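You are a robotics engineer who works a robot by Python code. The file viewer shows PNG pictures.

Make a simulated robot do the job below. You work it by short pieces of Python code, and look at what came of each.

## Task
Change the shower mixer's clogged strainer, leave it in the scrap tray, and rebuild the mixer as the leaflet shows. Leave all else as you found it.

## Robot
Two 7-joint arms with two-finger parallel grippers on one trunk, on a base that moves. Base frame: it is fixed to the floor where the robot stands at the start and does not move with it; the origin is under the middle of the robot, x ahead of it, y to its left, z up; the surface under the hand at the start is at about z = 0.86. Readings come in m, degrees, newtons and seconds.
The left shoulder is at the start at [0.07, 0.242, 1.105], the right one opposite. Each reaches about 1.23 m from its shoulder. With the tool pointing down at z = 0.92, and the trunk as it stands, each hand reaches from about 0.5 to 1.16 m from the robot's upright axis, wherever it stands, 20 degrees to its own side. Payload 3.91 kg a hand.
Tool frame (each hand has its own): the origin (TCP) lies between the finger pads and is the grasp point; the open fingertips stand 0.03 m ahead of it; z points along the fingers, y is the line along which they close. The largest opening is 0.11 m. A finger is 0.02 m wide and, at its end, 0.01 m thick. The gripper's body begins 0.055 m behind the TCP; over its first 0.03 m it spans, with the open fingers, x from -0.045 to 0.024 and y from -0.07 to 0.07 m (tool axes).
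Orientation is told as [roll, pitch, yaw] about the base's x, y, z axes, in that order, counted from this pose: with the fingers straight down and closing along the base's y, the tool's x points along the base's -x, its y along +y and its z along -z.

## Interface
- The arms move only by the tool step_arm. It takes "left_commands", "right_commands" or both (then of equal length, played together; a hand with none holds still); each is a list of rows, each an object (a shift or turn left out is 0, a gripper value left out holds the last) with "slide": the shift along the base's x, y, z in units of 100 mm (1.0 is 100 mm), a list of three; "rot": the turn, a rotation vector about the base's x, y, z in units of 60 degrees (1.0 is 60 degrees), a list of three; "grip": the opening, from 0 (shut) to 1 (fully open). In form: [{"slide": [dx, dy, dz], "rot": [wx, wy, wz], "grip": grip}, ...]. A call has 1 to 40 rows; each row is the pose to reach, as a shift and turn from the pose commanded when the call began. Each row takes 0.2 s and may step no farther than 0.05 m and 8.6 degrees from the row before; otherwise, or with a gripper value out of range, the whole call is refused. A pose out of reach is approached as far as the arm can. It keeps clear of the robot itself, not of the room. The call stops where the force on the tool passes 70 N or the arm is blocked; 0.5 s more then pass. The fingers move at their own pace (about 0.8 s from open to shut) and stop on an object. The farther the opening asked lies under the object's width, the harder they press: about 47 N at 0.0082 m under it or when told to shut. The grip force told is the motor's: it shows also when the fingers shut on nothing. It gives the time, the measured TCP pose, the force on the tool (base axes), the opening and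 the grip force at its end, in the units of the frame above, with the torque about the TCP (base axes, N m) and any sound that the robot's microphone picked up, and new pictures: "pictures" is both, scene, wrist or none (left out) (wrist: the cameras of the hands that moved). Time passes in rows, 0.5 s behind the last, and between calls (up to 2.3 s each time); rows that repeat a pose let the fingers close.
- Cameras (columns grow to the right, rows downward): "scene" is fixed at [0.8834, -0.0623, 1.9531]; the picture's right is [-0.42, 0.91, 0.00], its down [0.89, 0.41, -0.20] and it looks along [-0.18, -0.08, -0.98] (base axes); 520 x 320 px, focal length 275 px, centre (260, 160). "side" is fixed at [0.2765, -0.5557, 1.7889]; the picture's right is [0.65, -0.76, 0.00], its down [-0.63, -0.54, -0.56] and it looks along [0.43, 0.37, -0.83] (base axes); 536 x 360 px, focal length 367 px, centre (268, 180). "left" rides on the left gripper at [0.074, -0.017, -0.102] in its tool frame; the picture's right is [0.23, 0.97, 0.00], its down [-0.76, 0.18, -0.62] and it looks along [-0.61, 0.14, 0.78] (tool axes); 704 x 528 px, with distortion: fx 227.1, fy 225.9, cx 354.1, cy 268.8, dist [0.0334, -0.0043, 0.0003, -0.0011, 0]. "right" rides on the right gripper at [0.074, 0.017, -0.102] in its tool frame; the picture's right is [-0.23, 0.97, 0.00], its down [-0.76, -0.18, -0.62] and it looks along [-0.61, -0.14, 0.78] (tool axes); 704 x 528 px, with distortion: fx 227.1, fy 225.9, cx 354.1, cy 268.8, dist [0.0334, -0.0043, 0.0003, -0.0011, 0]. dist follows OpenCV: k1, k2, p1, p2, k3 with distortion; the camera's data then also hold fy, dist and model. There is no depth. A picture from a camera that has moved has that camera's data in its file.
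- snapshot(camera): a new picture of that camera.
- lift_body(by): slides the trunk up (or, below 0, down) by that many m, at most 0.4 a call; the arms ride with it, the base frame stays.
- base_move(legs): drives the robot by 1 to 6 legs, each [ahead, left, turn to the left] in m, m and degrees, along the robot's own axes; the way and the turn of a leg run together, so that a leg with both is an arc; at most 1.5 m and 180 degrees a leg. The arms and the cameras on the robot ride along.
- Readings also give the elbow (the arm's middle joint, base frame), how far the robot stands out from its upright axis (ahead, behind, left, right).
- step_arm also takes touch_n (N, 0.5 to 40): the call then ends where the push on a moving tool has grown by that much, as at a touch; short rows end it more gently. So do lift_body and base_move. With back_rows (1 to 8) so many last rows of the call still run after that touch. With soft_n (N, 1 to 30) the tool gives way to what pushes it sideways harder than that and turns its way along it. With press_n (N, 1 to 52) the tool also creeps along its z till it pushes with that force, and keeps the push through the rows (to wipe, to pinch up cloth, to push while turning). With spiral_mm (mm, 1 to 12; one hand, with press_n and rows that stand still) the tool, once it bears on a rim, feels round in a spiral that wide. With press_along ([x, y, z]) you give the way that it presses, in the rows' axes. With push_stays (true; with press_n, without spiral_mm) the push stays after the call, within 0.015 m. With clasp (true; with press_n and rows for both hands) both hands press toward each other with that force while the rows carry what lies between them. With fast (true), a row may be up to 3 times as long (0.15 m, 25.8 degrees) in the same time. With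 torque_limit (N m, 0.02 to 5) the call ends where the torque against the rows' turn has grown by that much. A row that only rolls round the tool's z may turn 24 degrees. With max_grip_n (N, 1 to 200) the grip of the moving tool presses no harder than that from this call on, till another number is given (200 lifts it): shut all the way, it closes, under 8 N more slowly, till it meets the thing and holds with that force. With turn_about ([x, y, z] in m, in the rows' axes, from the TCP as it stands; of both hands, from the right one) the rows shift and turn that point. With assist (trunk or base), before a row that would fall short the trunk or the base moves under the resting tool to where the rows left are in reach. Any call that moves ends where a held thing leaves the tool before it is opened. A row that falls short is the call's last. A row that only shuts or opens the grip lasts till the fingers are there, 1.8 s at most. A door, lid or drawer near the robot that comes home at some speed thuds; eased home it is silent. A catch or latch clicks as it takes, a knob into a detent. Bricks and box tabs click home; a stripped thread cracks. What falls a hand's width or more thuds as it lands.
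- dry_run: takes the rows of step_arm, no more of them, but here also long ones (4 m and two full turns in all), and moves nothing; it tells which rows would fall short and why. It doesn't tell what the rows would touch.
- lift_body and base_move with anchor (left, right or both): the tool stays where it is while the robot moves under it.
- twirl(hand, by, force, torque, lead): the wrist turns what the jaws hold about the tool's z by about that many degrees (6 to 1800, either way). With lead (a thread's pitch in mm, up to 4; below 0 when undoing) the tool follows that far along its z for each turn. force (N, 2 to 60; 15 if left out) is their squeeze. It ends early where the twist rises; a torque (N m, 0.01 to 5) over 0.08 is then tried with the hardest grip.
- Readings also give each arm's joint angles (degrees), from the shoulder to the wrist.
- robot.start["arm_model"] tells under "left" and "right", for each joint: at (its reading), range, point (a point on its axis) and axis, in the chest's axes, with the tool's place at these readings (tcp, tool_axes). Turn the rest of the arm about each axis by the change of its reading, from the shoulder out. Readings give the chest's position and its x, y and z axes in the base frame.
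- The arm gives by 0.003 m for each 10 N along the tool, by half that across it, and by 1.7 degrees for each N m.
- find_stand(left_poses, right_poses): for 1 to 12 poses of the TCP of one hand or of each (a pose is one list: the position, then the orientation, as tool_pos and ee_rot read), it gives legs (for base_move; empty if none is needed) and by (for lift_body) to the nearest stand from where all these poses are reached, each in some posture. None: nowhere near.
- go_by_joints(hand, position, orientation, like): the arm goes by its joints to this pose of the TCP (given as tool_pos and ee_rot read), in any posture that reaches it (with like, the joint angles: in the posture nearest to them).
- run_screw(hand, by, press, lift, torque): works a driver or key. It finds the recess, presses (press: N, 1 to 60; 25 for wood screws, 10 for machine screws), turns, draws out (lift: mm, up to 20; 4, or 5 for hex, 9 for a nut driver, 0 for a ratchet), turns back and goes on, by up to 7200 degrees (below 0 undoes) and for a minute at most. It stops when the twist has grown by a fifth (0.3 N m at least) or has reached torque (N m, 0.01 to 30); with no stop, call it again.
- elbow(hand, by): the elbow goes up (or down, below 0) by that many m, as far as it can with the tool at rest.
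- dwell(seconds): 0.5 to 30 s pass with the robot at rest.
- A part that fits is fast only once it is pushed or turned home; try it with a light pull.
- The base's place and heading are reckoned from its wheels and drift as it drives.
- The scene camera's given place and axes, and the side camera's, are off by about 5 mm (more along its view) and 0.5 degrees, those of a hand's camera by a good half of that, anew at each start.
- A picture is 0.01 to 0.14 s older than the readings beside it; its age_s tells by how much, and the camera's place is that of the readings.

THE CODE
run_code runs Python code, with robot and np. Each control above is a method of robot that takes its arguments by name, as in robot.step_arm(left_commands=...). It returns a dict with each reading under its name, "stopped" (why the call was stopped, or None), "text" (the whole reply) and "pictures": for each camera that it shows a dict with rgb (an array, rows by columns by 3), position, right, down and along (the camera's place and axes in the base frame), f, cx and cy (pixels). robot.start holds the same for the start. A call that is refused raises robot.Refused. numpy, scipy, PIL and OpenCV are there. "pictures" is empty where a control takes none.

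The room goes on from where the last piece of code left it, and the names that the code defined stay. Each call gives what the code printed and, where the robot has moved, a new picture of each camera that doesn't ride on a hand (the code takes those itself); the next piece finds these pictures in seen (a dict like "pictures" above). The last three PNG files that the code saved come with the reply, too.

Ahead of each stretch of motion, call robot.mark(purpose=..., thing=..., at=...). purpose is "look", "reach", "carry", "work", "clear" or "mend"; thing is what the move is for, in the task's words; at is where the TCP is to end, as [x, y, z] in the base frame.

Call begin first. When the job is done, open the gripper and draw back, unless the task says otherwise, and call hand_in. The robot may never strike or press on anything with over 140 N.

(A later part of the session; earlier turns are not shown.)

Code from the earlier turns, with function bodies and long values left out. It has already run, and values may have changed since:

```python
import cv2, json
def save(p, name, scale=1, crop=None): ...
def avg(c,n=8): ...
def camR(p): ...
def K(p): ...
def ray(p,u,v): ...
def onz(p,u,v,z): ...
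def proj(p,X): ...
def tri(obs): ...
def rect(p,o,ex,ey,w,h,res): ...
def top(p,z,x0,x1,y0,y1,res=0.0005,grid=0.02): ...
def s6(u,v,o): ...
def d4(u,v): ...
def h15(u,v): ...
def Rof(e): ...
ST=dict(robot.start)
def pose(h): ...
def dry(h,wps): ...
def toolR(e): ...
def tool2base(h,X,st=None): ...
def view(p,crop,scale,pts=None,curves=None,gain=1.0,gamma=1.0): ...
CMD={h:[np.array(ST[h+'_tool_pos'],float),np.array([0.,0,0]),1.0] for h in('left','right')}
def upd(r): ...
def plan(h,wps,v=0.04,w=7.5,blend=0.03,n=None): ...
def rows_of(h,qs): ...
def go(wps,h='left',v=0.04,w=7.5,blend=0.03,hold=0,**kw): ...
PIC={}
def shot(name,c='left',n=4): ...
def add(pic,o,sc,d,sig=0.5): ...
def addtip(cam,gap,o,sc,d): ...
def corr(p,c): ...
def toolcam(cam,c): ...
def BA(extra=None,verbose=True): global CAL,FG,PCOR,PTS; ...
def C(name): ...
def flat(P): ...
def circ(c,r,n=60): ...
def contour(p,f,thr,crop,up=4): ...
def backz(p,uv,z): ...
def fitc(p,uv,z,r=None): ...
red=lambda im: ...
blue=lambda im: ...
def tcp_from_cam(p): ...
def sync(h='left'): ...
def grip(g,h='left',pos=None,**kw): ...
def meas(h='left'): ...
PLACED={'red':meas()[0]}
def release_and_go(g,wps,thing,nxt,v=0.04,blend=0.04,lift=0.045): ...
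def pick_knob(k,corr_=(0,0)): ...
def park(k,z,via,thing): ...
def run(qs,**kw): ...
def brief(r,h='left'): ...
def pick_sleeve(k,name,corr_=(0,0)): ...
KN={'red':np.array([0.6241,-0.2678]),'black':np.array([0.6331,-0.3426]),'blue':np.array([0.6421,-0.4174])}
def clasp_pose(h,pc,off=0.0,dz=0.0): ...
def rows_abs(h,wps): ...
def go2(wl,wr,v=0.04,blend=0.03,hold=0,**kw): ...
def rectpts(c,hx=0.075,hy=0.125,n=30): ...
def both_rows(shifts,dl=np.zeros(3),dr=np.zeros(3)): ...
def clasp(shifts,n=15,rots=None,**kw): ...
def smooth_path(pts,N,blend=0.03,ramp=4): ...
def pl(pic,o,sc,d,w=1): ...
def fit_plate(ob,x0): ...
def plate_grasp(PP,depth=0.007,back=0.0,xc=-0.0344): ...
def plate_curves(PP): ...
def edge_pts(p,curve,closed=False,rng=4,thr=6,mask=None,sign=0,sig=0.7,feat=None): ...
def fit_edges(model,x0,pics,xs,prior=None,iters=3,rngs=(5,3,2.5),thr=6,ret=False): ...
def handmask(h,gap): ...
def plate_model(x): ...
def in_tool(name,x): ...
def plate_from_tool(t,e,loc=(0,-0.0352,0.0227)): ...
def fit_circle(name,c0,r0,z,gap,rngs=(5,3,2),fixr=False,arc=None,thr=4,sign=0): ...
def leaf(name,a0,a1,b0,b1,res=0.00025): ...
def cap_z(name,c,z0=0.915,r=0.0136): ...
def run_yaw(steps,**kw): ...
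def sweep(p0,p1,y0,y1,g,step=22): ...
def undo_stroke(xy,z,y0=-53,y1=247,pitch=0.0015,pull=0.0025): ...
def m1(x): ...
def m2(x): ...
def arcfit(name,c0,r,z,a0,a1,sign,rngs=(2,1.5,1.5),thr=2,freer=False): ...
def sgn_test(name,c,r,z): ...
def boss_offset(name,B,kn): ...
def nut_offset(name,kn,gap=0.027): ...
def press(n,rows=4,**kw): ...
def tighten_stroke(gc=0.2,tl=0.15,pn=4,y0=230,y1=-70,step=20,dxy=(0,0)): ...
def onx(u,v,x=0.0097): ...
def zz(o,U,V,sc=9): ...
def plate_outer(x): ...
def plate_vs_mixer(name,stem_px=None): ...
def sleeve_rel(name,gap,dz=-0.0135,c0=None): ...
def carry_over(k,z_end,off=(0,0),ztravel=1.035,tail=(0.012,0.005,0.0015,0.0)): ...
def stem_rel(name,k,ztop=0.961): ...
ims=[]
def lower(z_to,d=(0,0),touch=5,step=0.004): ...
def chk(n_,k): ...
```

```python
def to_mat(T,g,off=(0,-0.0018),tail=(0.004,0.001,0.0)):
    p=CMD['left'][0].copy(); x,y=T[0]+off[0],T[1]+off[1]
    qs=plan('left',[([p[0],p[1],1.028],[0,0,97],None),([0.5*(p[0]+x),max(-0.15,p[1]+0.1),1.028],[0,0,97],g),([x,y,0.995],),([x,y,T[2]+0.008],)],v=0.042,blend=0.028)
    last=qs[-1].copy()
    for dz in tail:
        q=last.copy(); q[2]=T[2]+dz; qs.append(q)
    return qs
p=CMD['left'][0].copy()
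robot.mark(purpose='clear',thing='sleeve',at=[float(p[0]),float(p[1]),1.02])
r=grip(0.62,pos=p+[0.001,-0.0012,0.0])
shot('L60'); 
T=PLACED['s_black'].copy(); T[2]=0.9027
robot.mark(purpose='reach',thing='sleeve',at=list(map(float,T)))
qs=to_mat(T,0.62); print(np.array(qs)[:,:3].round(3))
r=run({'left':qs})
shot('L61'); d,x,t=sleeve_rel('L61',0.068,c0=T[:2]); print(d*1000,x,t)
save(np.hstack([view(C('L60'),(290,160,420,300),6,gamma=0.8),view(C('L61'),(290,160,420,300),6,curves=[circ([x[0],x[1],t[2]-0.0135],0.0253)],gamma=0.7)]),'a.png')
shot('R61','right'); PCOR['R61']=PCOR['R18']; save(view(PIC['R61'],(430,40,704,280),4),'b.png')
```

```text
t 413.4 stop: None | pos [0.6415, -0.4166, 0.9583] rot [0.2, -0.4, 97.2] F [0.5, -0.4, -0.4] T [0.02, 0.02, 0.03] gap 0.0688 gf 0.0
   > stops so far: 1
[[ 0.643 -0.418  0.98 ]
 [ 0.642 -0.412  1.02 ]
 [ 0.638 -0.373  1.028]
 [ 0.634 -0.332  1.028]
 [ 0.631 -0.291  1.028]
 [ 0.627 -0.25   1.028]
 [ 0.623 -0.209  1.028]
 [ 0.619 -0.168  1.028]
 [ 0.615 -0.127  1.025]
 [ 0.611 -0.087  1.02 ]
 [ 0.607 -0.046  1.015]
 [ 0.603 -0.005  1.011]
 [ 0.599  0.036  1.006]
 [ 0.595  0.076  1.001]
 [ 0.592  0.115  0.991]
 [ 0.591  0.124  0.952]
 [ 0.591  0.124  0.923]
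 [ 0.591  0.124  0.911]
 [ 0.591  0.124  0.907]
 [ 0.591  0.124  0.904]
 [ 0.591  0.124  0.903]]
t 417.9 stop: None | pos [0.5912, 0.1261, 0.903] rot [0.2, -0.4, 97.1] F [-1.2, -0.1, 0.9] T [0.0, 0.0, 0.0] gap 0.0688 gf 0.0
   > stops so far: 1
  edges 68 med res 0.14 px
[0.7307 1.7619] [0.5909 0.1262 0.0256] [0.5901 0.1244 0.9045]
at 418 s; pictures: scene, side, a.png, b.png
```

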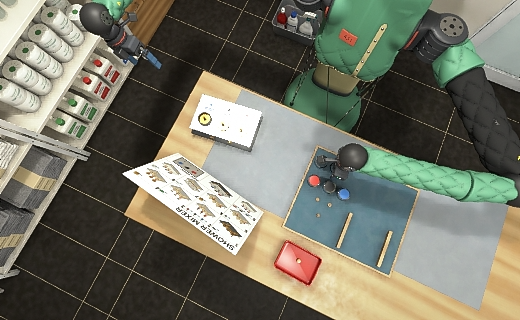

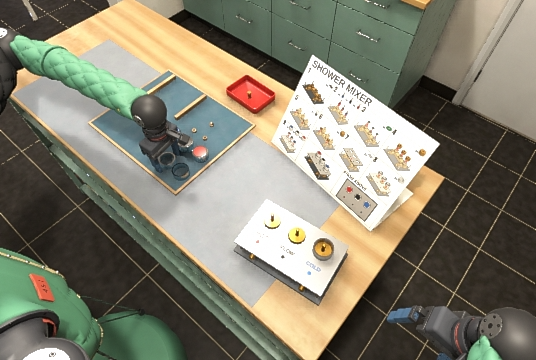

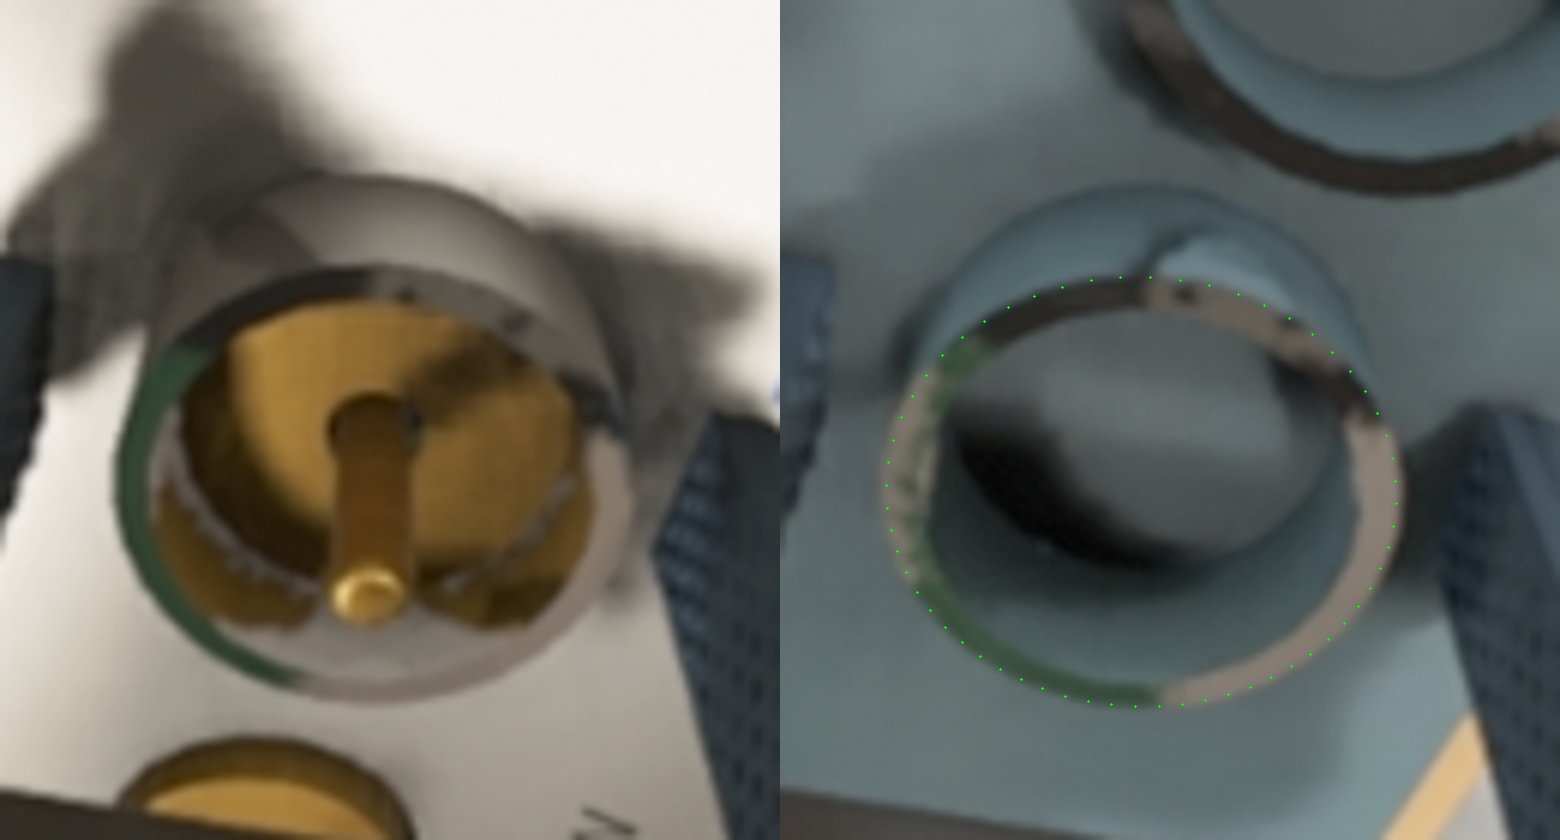

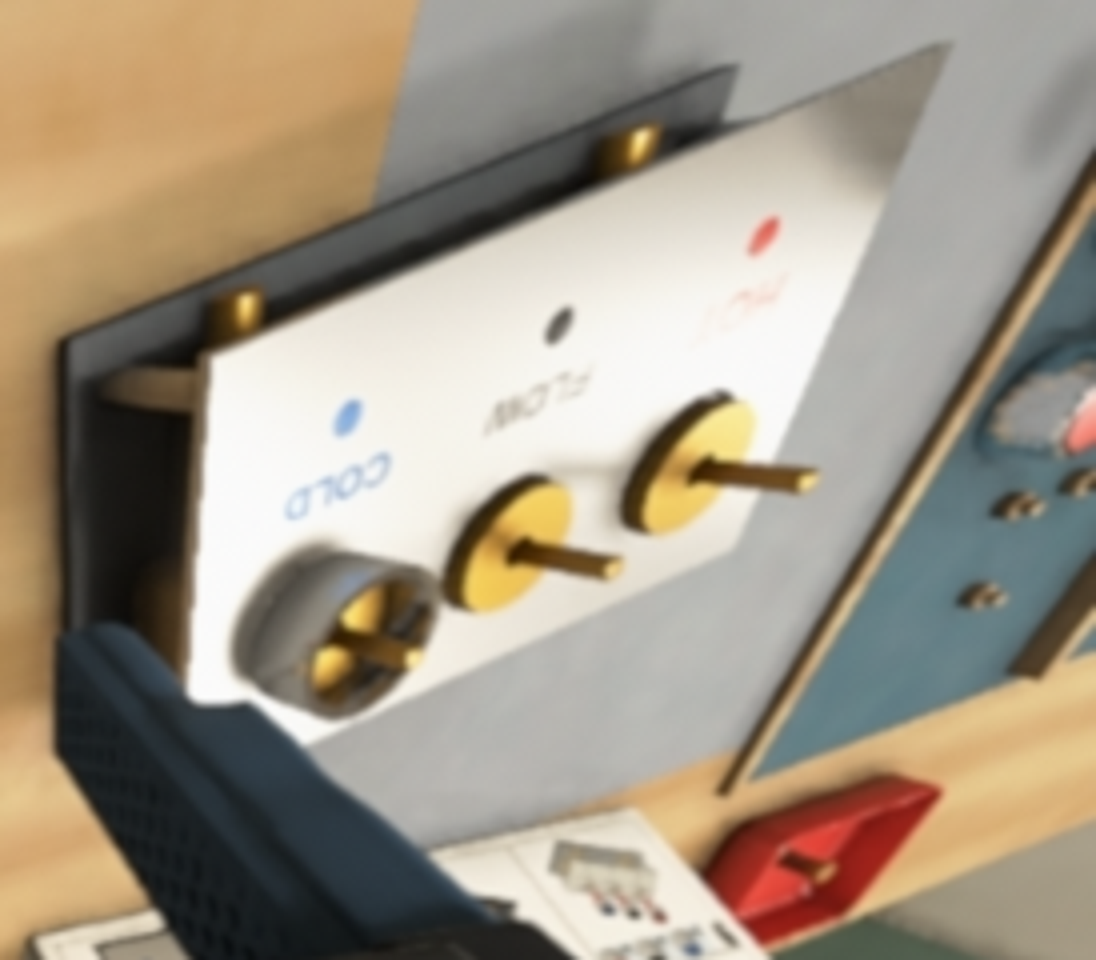

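```python
p=CMD['left'][0].copy()
robot.mark(purpose='reach',thing='sleeve',at=[float(p[0]),float(p[1]+0.0008),float(p[2])])
r=grip(0.0,pos=p+[0.0004,0.0008,0],max_grip_n=20)
shot('G3_s_black'); d,x,t=sleeve_rel('G3_s_black',0.0505); print(d*1000,t)
assert 0.048<ST['left_finger_gap']<0.053
qs=carry_over('black',0.972,off=(0.0005,0.0))
robot.mark(purpose='carry',thing='sleeve',at=[*map(float,KN['black']),0.960])
r=run({'left':qs})
shot('L62'); chk('L62','black')
save(np.hstack([view(PIC[k],(290,160,420,300),6,gamma=0.8) for k in ['L62','L58']]),'a.png')
```

```text
t 419.6 stop: None | pos [0.5917, 0.1266, 0.9029] rot [0.2, -0.3, 97.1] F [0.3, 0.4, 0.8] T [-0.04, 0.01, 0.03] gap 0.0508 gf 17.1
   > stops so far: 1
  edges 48 med res 0.07 px
[-0.0008  0.5175] [0.591  0.1256 0.9041]
t 424.1 stop: None | pos [0.6351, -0.3421, 0.9719] rot [0.2, -0.3, 97.1] F [-0.8, -0.1, -0.1] T [-0.01, -0.01, -0.01] gap 0.0508 gf 17.4
   > stops so far: 1
  edges 71 med res 0.13 px
  edges 48 med res 0.10 px
L62 stem-sleeve mm [-1.1814 -0.1643] stem [ 0.6348 -0.3424  0.0034] sleeve [ 0.636  -0.3423  0.0255] tcp [ 0.636  -0.3428  0.9724]
at 424 s; pictures: scene, side, a.png
```

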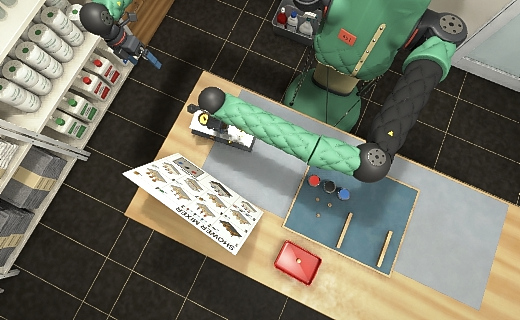

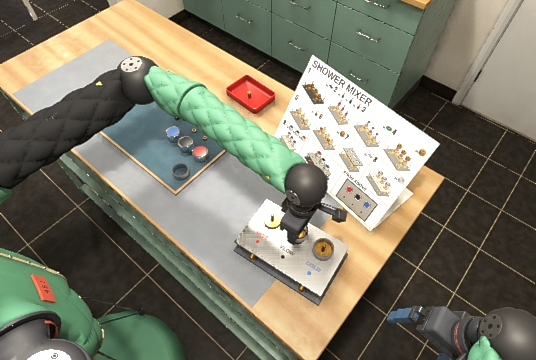

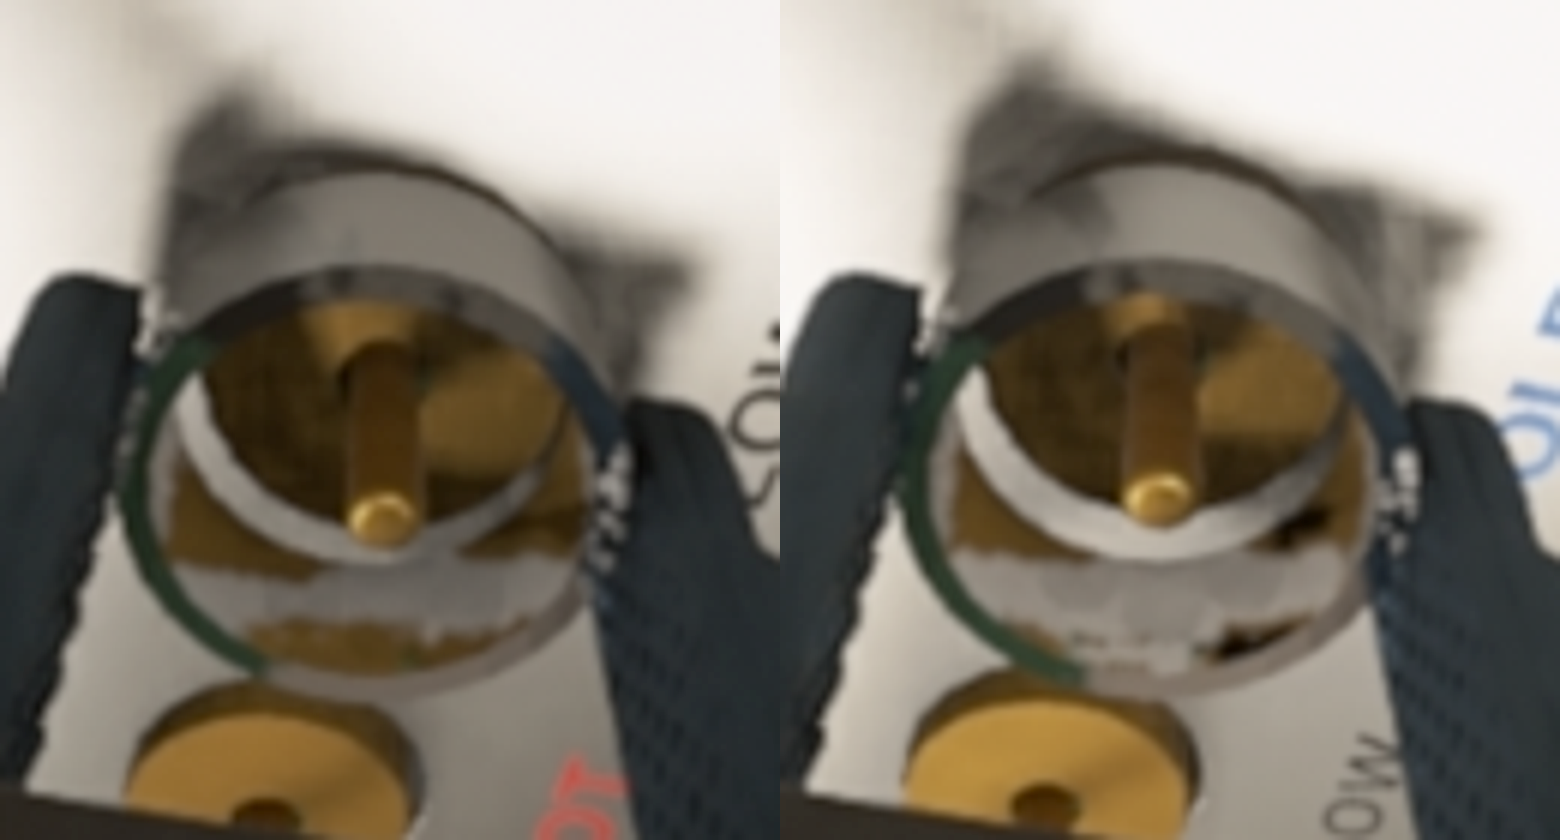

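```python
robot.mark(purpose='carry',thing='sleeve',at=[*map(float,KN['black']),0.960])
r=lower(0.957,d=(0.0001,-0.0013),touch=4)
shot('L63'); e63=chk('L63','black')
save(np.hstack([view(PIC[k],(290,160,420,300),6,gamma=0.8) for k in ['L63','G_s_black']]),'a.png')
```

```text
t 425.6 stop: stopped in row 4 (left hand): the force on the tool changed by as much as was asked; the commanded pose now lies on the row's line, as far along as the tool got | pos [0.6366, -0.3431, 0.9596] rot [0.3, -0.5, 97.1] F [-0.4, 0.0, 0.5] T [-0.02, 0.03, 0.03] gap 0.0508 gf 17.5
   > stops so far: 1
  edges 69 med res 0.10 px
  edges 48 med res 0.08 px
L63 stem-sleeve mm [-2.0328  0.333 ] stem [ 0.6332 -0.3428  0.0034] sleeve [ 0.6352 -0.3431  0.0255] tcp [ 0.6352 -0.3436  0.9602]
at 426 s; pictures: scene, side, a.png
```

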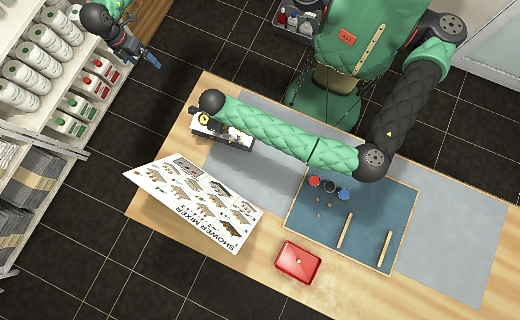

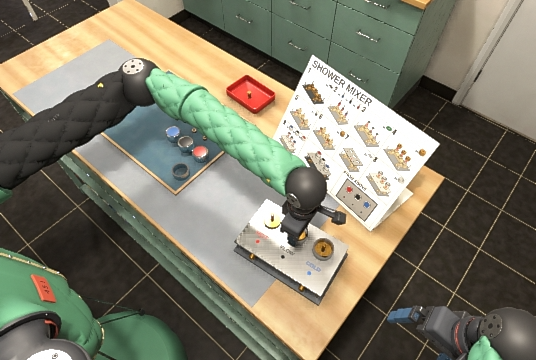

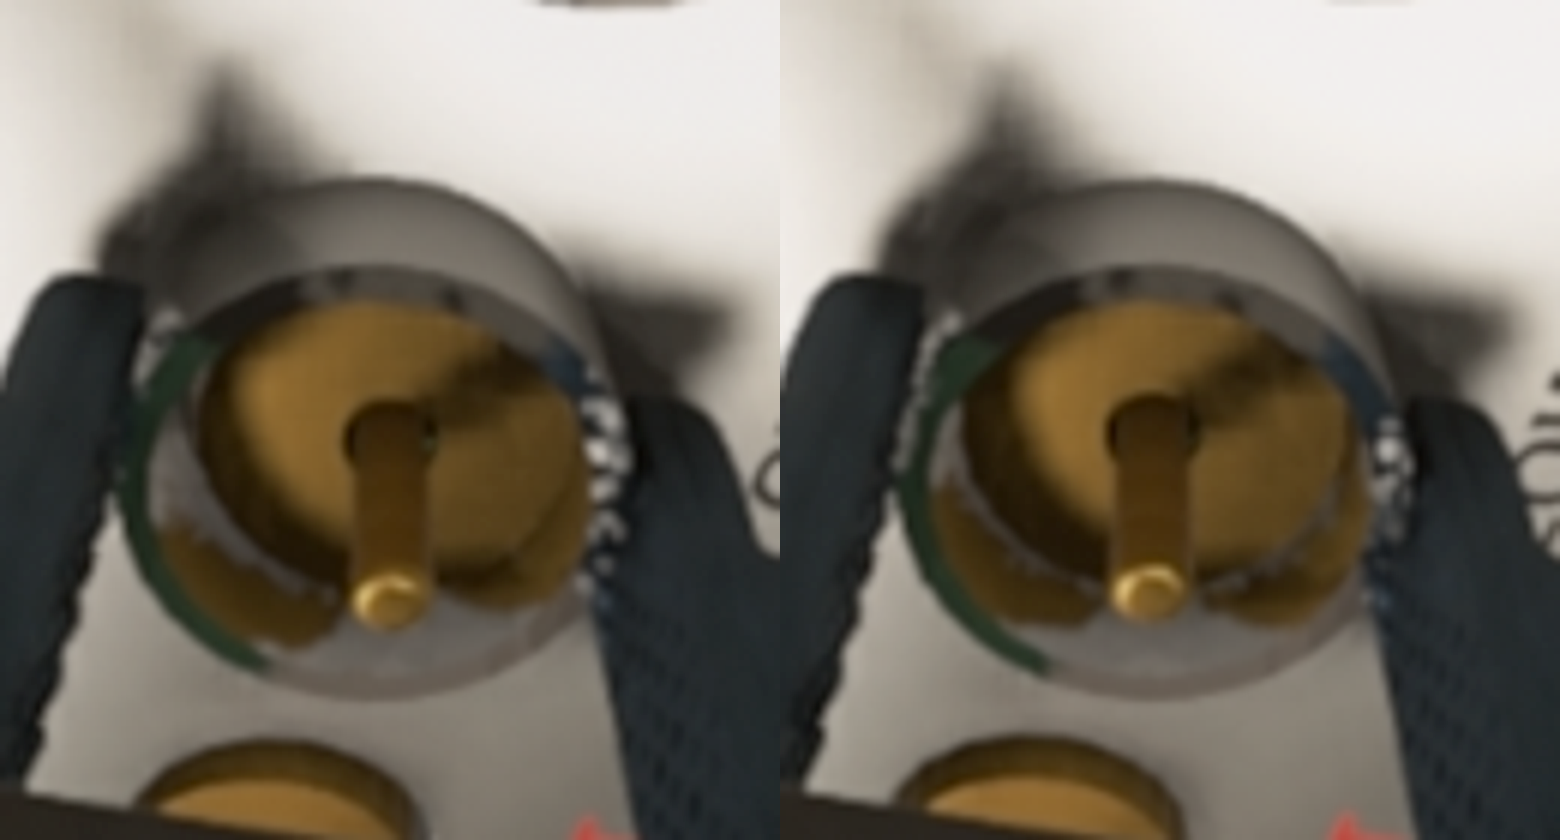

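```python
p=CMD['left'][0].copy()
robot.mark(purpose='clear',thing='sleeve',at=[float(p[0]),float(p[1]),1.02])
r=grip(0.62,pos=p+[-0.0016,0,0.0])
shot('L64'); 
T=PLACED['s_red'].copy(); T[2]=0.9027
robot.mark(purpose='reach',thing='sleeve',at=list(map(float,T)))
qs=to_mat(T,0.62,off=(0,-0.0015))
r=run({'left':qs})
shot('L65'); d,x,t=sleeve_rel('L65',0.068,c0=T[:2]); print(d*1000,x,t)
save(np.hstack([view(C('L64'),(290,160,420,300),6,gamma=0.8),view(C('L65'),(290,160,420,300),6,curves=[circ([x[0],x[1],t[2]-0.0135],0.0253)],gamma=0.7)]),'a.png')
```

```text
t 426.3 stop: None | pos [0.6328, -0.3415, 0.9598] rot [0.3, -0.5, 97.1] F [0.5, -0.6, -0.1] T [0.03, 0.03, -0.02] gap 0.0677 gf 0.0
   > stops so far: 1
t 430.1 stop: None | pos [0.5898, 0.064, 0.9046] rot [0.1, -0.4, 97.3] F [0.0, 0.2, 0.0] T [0.05, -0.01, -0.02] gap 0.0677 gf 0.1
   > stops so far: 1
  edges 71 med res 0.10 px
[0.7009 0.6262] [0.5899 0.064  0.0252] [0.5892 0.0634 0.9057]
at 430 s; pictures: scene, side, a.png
```

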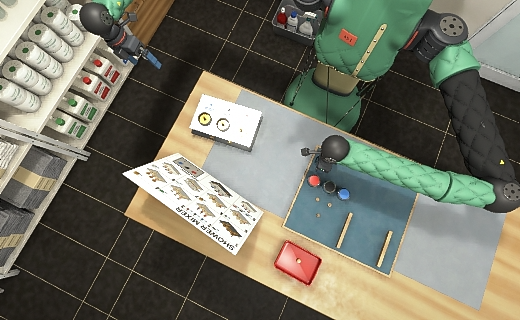

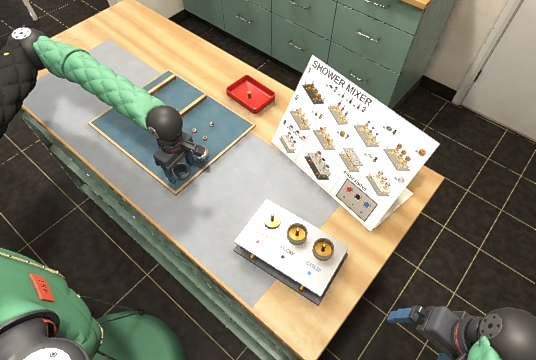

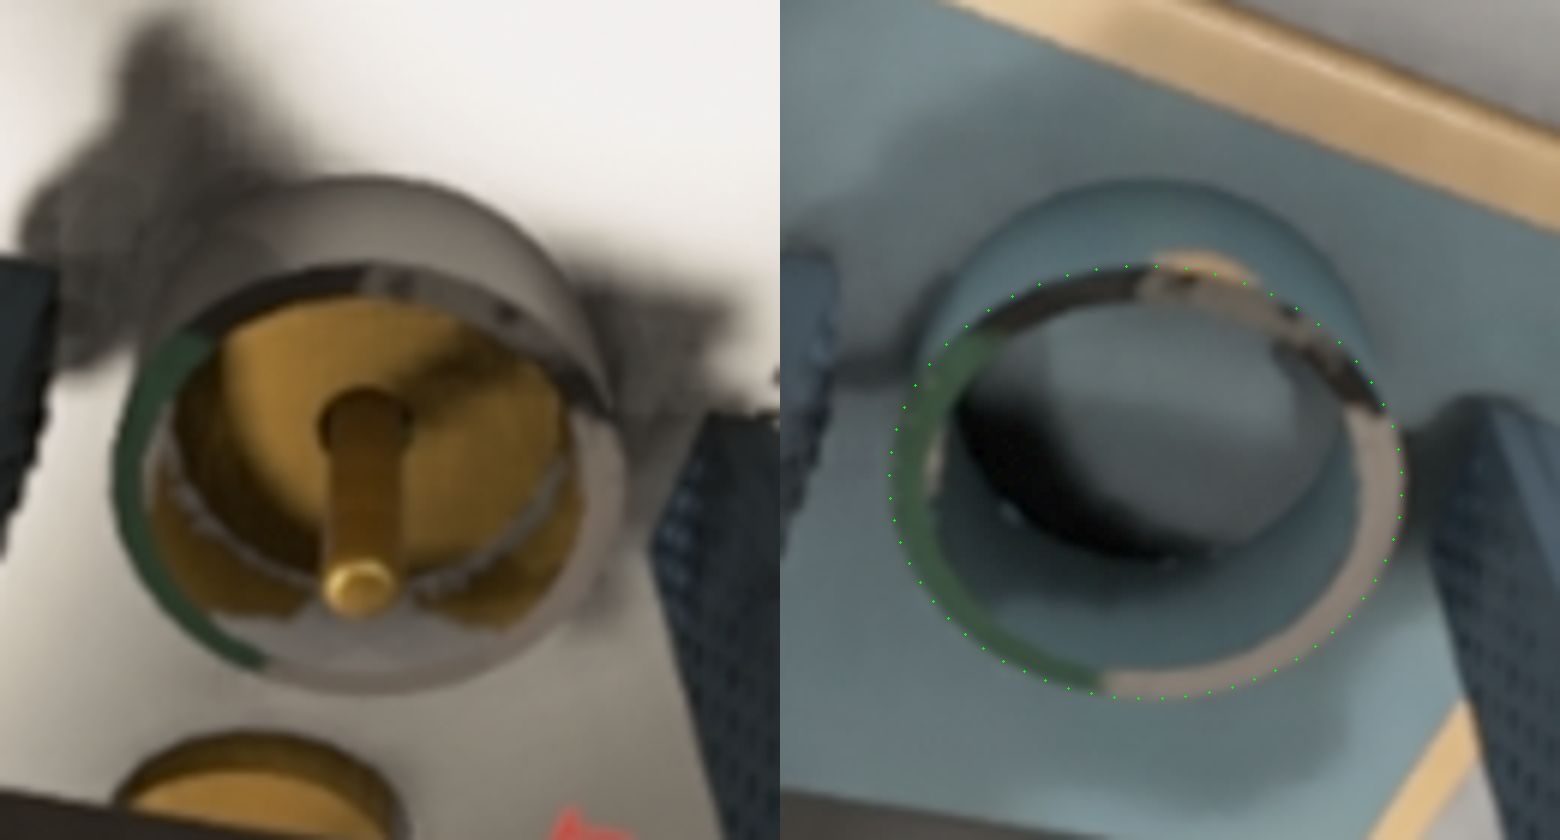

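```python
p=CMD['left'][0].copy()
robot.mark(purpose='reach',thing='sleeve',at=[float(p[0]),float(p[1]),float(p[2])])
r=grip(0.0,pos=p+[0.0004,0.0008,-0.0012],max_grip_n=20)
shot('G3_s_red'); d,x,t=sleeve_rel('G3_s_red',0.0505); print(d*1000,t)
assert 0.048<ST['left_finger_gap']<0.053
qs=carry_over('red',0.973,off=(-0.0005,0.0))
print(np.array(qs)[:,:3].round(3))
robot.mark(purpose='carry',thing='sleeve',at=[*map(float,KN['red']),0.960])
r=run({'left':qs})
shot('L66'); e66=chk('L66','red')
save(np.hstack([view(PIC[k],(290,160,420,300),6,gamma=0.8) for k in ['L66','L62']]),'a.png')
```

```text
t 431.6 stop: None | pos [0.5917, 0.0643, 0.9021] rot [0.3, -0.5, 97.4] F [0.3, -0.2, 0.2] T [0.03, 0.01, -0.03] gap 0.0506 gf 16.7
   > stops so far: 1
  edges 42 med res 0.45 px
[0.7703 0.4065] [0.5912 0.0644 0.9027]
[[ 0.59   0.064  0.921]
 [ 0.59   0.064  0.96 ]
 [ 0.592  0.046  0.993]
 [ 0.595  0.009  1.003]
 [ 0.599 -0.029  1.013]
 [ 0.602 -0.067  1.022]
 [ 0.606 -0.105  1.031]
 [ 0.61  -0.143  1.035]
 [ 0.614 -0.182  1.035]
 [ 0.618 -0.221  1.035]
 [ 0.623 -0.259  1.031]
 [ 0.624 -0.268  1.007]
 [ 0.624 -0.268  0.995]
 [ 0.624 -0.268  0.985]
 [ 0.624 -0.268  0.978]
 [ 0.624 -0.268  0.974]
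 [ 0.624 -0.268  0.973]]
t 435.3 stop: None | pos [0.6238, -0.2664, 0.9742] rot [0.3, -0.5, 97.3] F [-0.3, 1.0, -0.5] T [-0.02, 0.04, 0.03] gap 0.0503 gf 16.2
   > stops so far: 1
  edges 67 med res 0.16 px
  edges 49 med res 0.07 px
L66 stem-sleeve mm [ 0.6177 -1.2972] stem [ 0.6253 -0.2685  0.0034] sleeve [ 0.6247 -0.2672  0.0255] tcp [ 0.6246 -0.2672  0.9737]
at 435 s; pictures: scene, side, a.png
```

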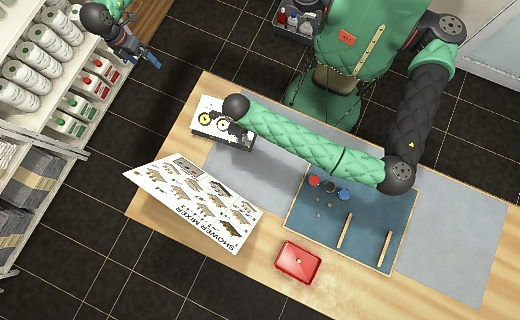

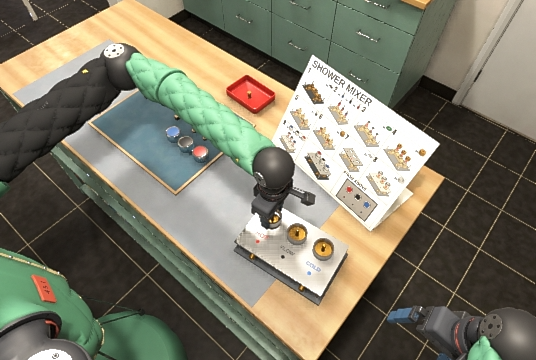

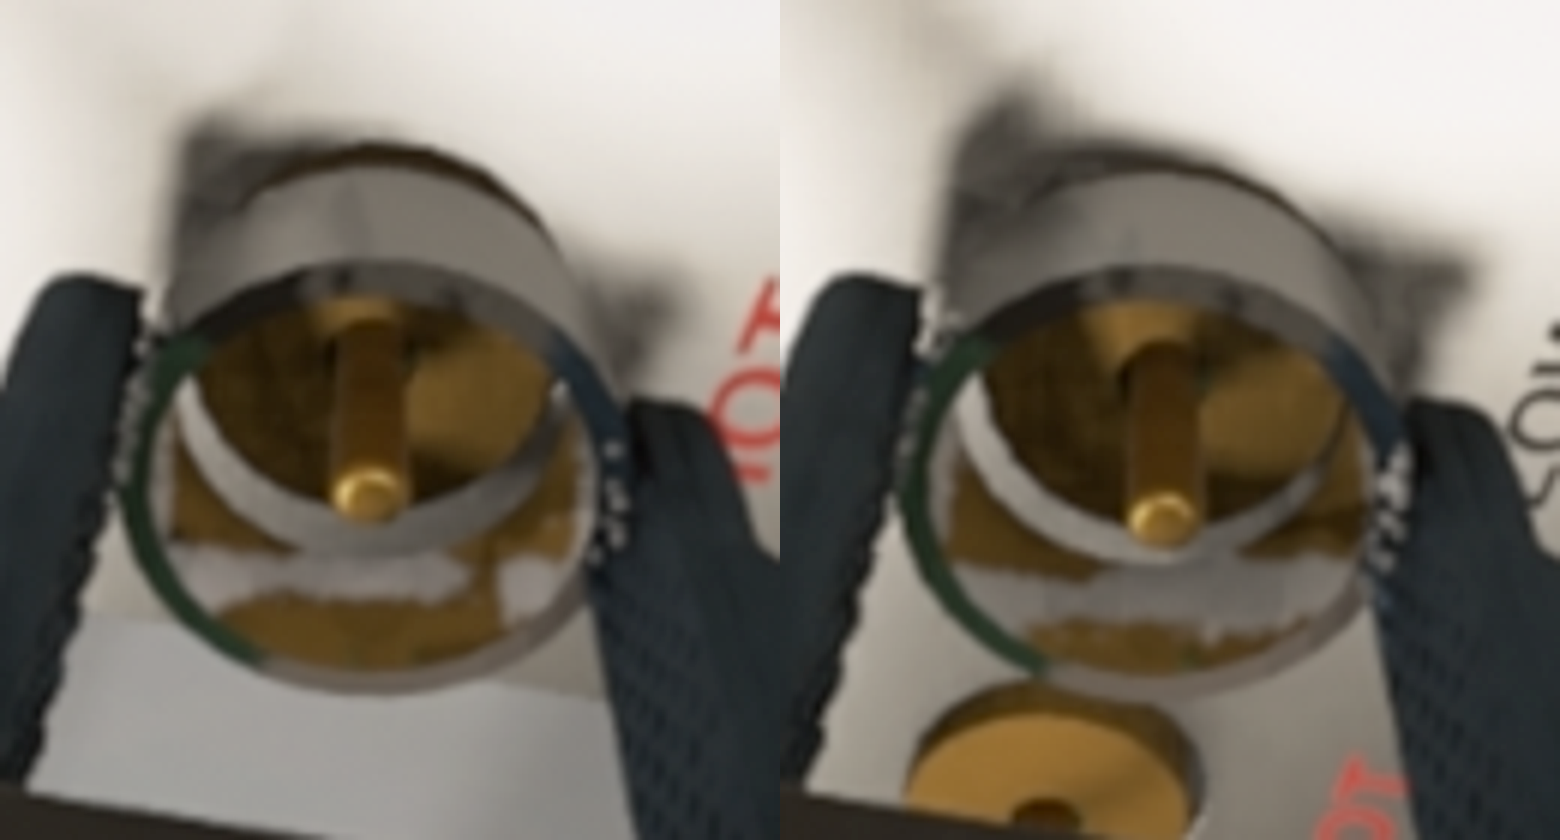

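```python
robot.mark(purpose='carry',thing='sleeve',at=[*map(float,KN['red']),0.960])
r=lower(0.957,d=(0.0005,-0.0017),touch=4)
shot('L67'); e67=chk('L67','red')
save(np.hstack([view(PIC[k],(290,160,420,300),6,gamma=0.8) for k in ['L67','G_s_red']]),'a.png')
save(np.hstack([view(PIC[k],(270,150,440,320),3,gamma=0.8) for k in ['L3','G_black','G_blue']]),'b.png')
save(np.hstack([view(PIC[k],(270,150,440,320),3,gamma=0.8) for k in ['L5','P_black','P_blue']]),'c.png')
```

```text
t 437.1 stop: stopped in row 5 (left hand): the force on the tool changed by as much as was asked; the commanded pose now lies on the row's line, as far along as the tool got | pos [0.6249, -0.27, 0.9598] rot [0.1, -0.3, 97.4] F [0.3, -0.2, 2.2] T [0.01, -0.06, 0.01] gap 0.0503 gf 16.2
   > stops so far: 1
  edges 69 med res 0.09 px
  edges 48 med res 0.05 px
L67 stem-sleeve mm [-0.02    1.8086] stem [ 0.6251 -0.2675  0.0033] sleeve [ 0.6251 -0.2693  0.0255] tcp [ 0.6251 -0.2694  0.9606]
at 437 s; pictures: scene, side, a.png, b.png, c.png
```

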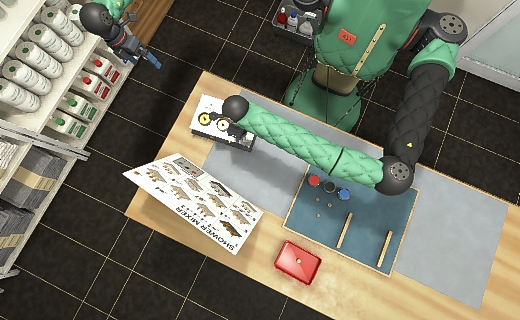

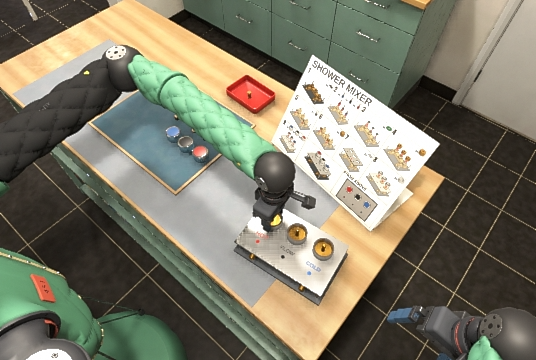

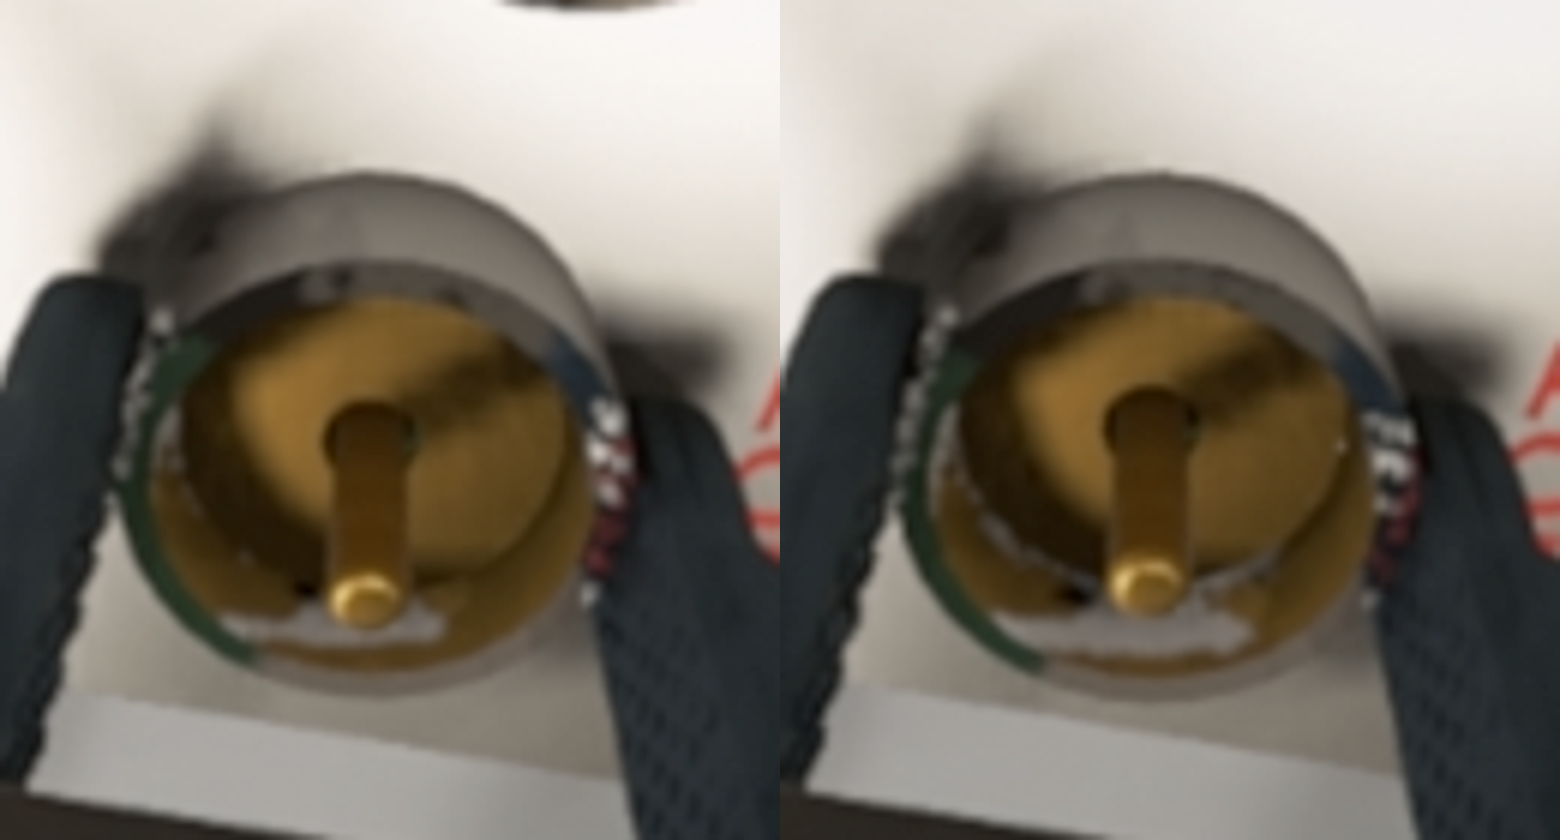

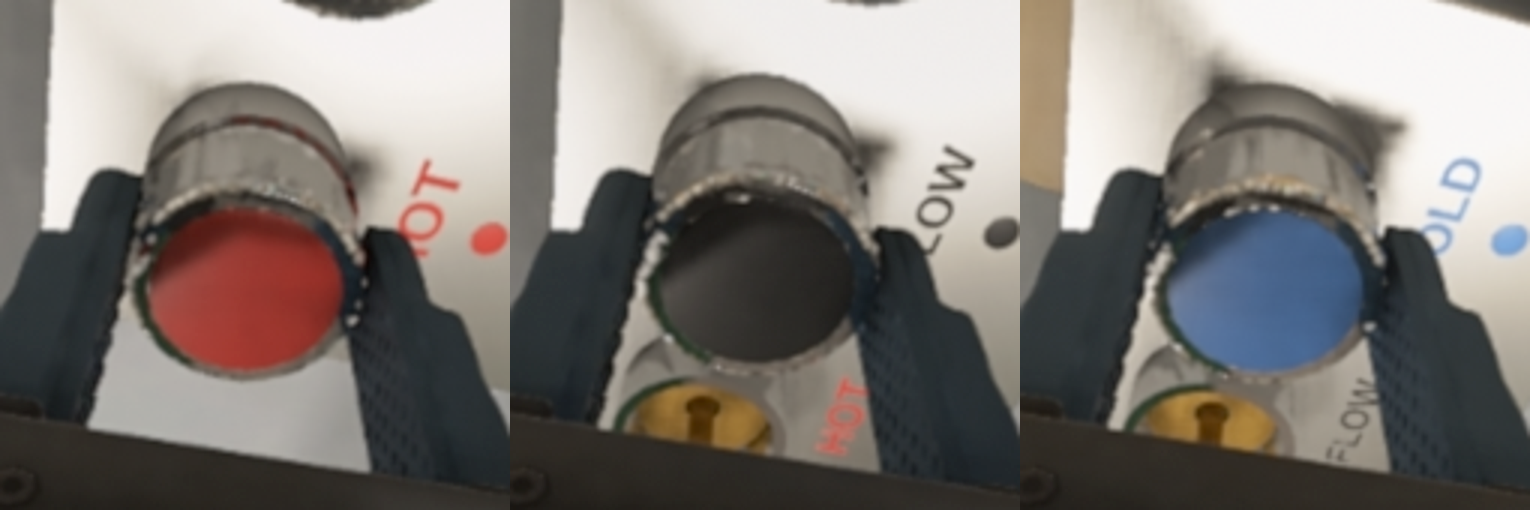

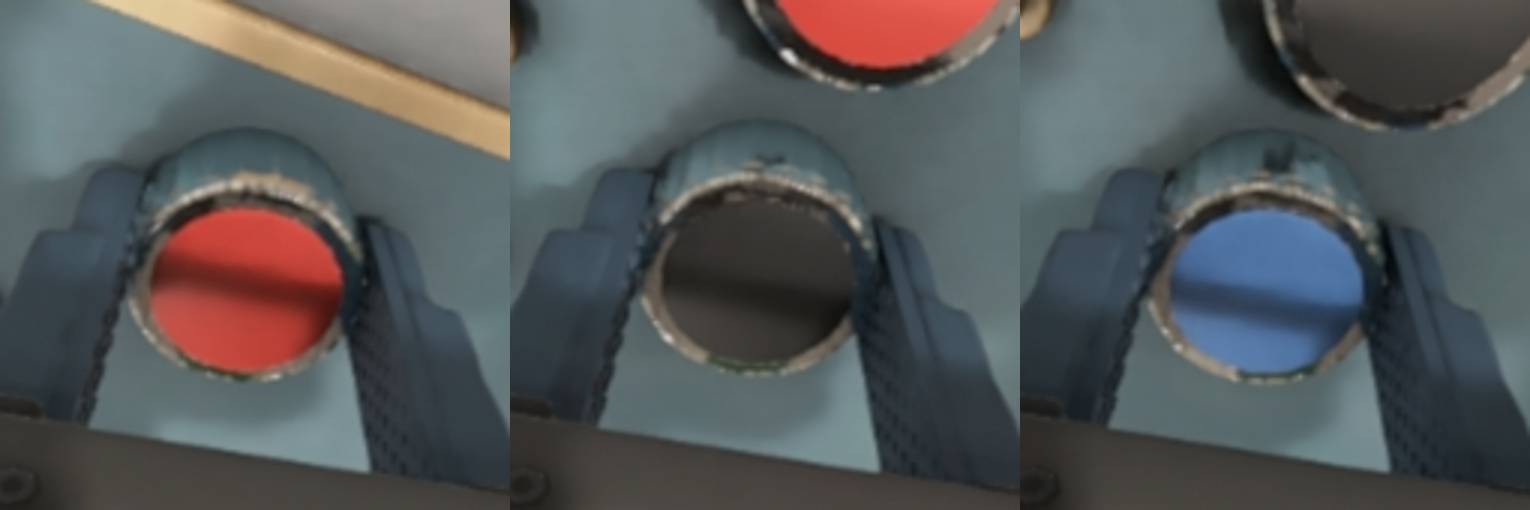

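```python
p=CMD['left'][0].copy()
robot.mark(purpose='clear',thing='sleeve',at=[float(p[0]),float(p[1]),1.02])
r=grip(0.62,pos=p+[0,0.0006,0.0])
shot('L68'); 
T=PLACED['blue'].copy()
robot.mark(purpose='reach',thing='blue knob',at=list(map(float,T)))
qs=to_mat(T,0.6,off=(0,-0.0015)); print(np.array(qs)[:,:3].round(3))
r=run({'left':qs})
shot('L69')
def knob_rel(name,col,dz=-0.0087,ztop=None):
    t,e=tcp_from_cam(PIC[name]); z=t[2]+dz if ztop is None else ztop
    if col in('red','blue'):
        f={'red':red,'blue':blue}[col]
        im=PIC[name]['rgb'][200:280,320:390].astype(np.float32); v=f(im); thr=0.5*np.percentile(v,85)
        uv=contour(PIC[name],f,thr,(300,190,420,290)); x,res=fitc(C(name),uv,z)
    else:
        x=fit_circle(name,t[:2],0.019,z,0.046,rngs=(4,2,1.5),thr=3)
    return x[:2]-t[:2],x,t
for n_,c in [('L69','blue'),('P_blue','blue'),('G_blue','blue'),('L3','red'),('G_black','black')]:
    d,x,t=knob_rel(n_,c); print(n_,d*1000,x,t)
save(np.hstack([view(PIC[k],(270,150,440,320),4.5,gamma=0.8) for k in ['L69','P_blue']]),'a.png')
shot('R69','right'); PCOR['R69']=PCOR['R18']; save(view(PIC['R69'],(430,40,704,280),4),'b.png')
```

```text
t 437.8 stop: None | pos [0.6243, -0.2669, 0.959] rot [0.2, -0.4, 97.2] F [0.8, -0.3, 0.0] T [-0.03, -0.02, -0.02] gap 0.0684 gf 0.1
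   > stops so far: 1
[[ 0.624 -0.269  0.98 ]
 [ 0.625 -0.263  1.02 ]
 [ 0.633 -0.226  1.028]
 [ 0.641 -0.186  1.028]
 [ 0.648 -0.146  1.027]
 [ 0.652 -0.105  1.024]
 [ 0.654 -0.065  1.02 ]
 [ 0.657 -0.024  1.016]
 [ 0.66   0.016  1.012]
 [ 0.663  0.057  1.008]
 [ 0.666  0.097  1.004]
 [ 0.669  0.138  1.   ]
 [ 0.672  0.177  0.992]
 [ 0.673  0.187  0.954]
 [ 0.673  0.187  0.926]
 [ 0.673  0.187  0.914]
 [ 0.673  0.187  0.91 ]
 [ 0.673  0.187  0.907]
 [ 0.673  0.187  0.906]]
t 441.9 stop: None | pos [0.6728, 0.1889, 0.9073] rot [-0.1, -0.3, 97.0] F [-0.2, -0.1, -0.2] T [-0.02, 0.02, -0.01] gap 0.0667 gf 0.0
   > stops so far: 1
L69 [0.5353 0.1451] [0.6727 0.1879 0.018 ] [0.6721 0.1877 0.9067]
P_blue [ 0.0506 -0.013 ] [0.6719 0.1882 0.0183] [0.6719 0.1882 0.9054]
G_blue [0.0539 0.4774] [ 0.6423 -0.418   0.0183] [ 0.6422 -0.4184  0.9855]
L3 [0.2298 0.5827] [ 0.6242 -0.2689  0.0183] [ 0.624  -0.2695  0.9866]
  edges 43 med res 0.32 px
G_black [0.4485 0.3216] [ 0.6333 -0.3419  0.0202] [ 0.6329 -0.3422  0.9865]
at 442 s; pictures: scene, side, a.png, b.png
```

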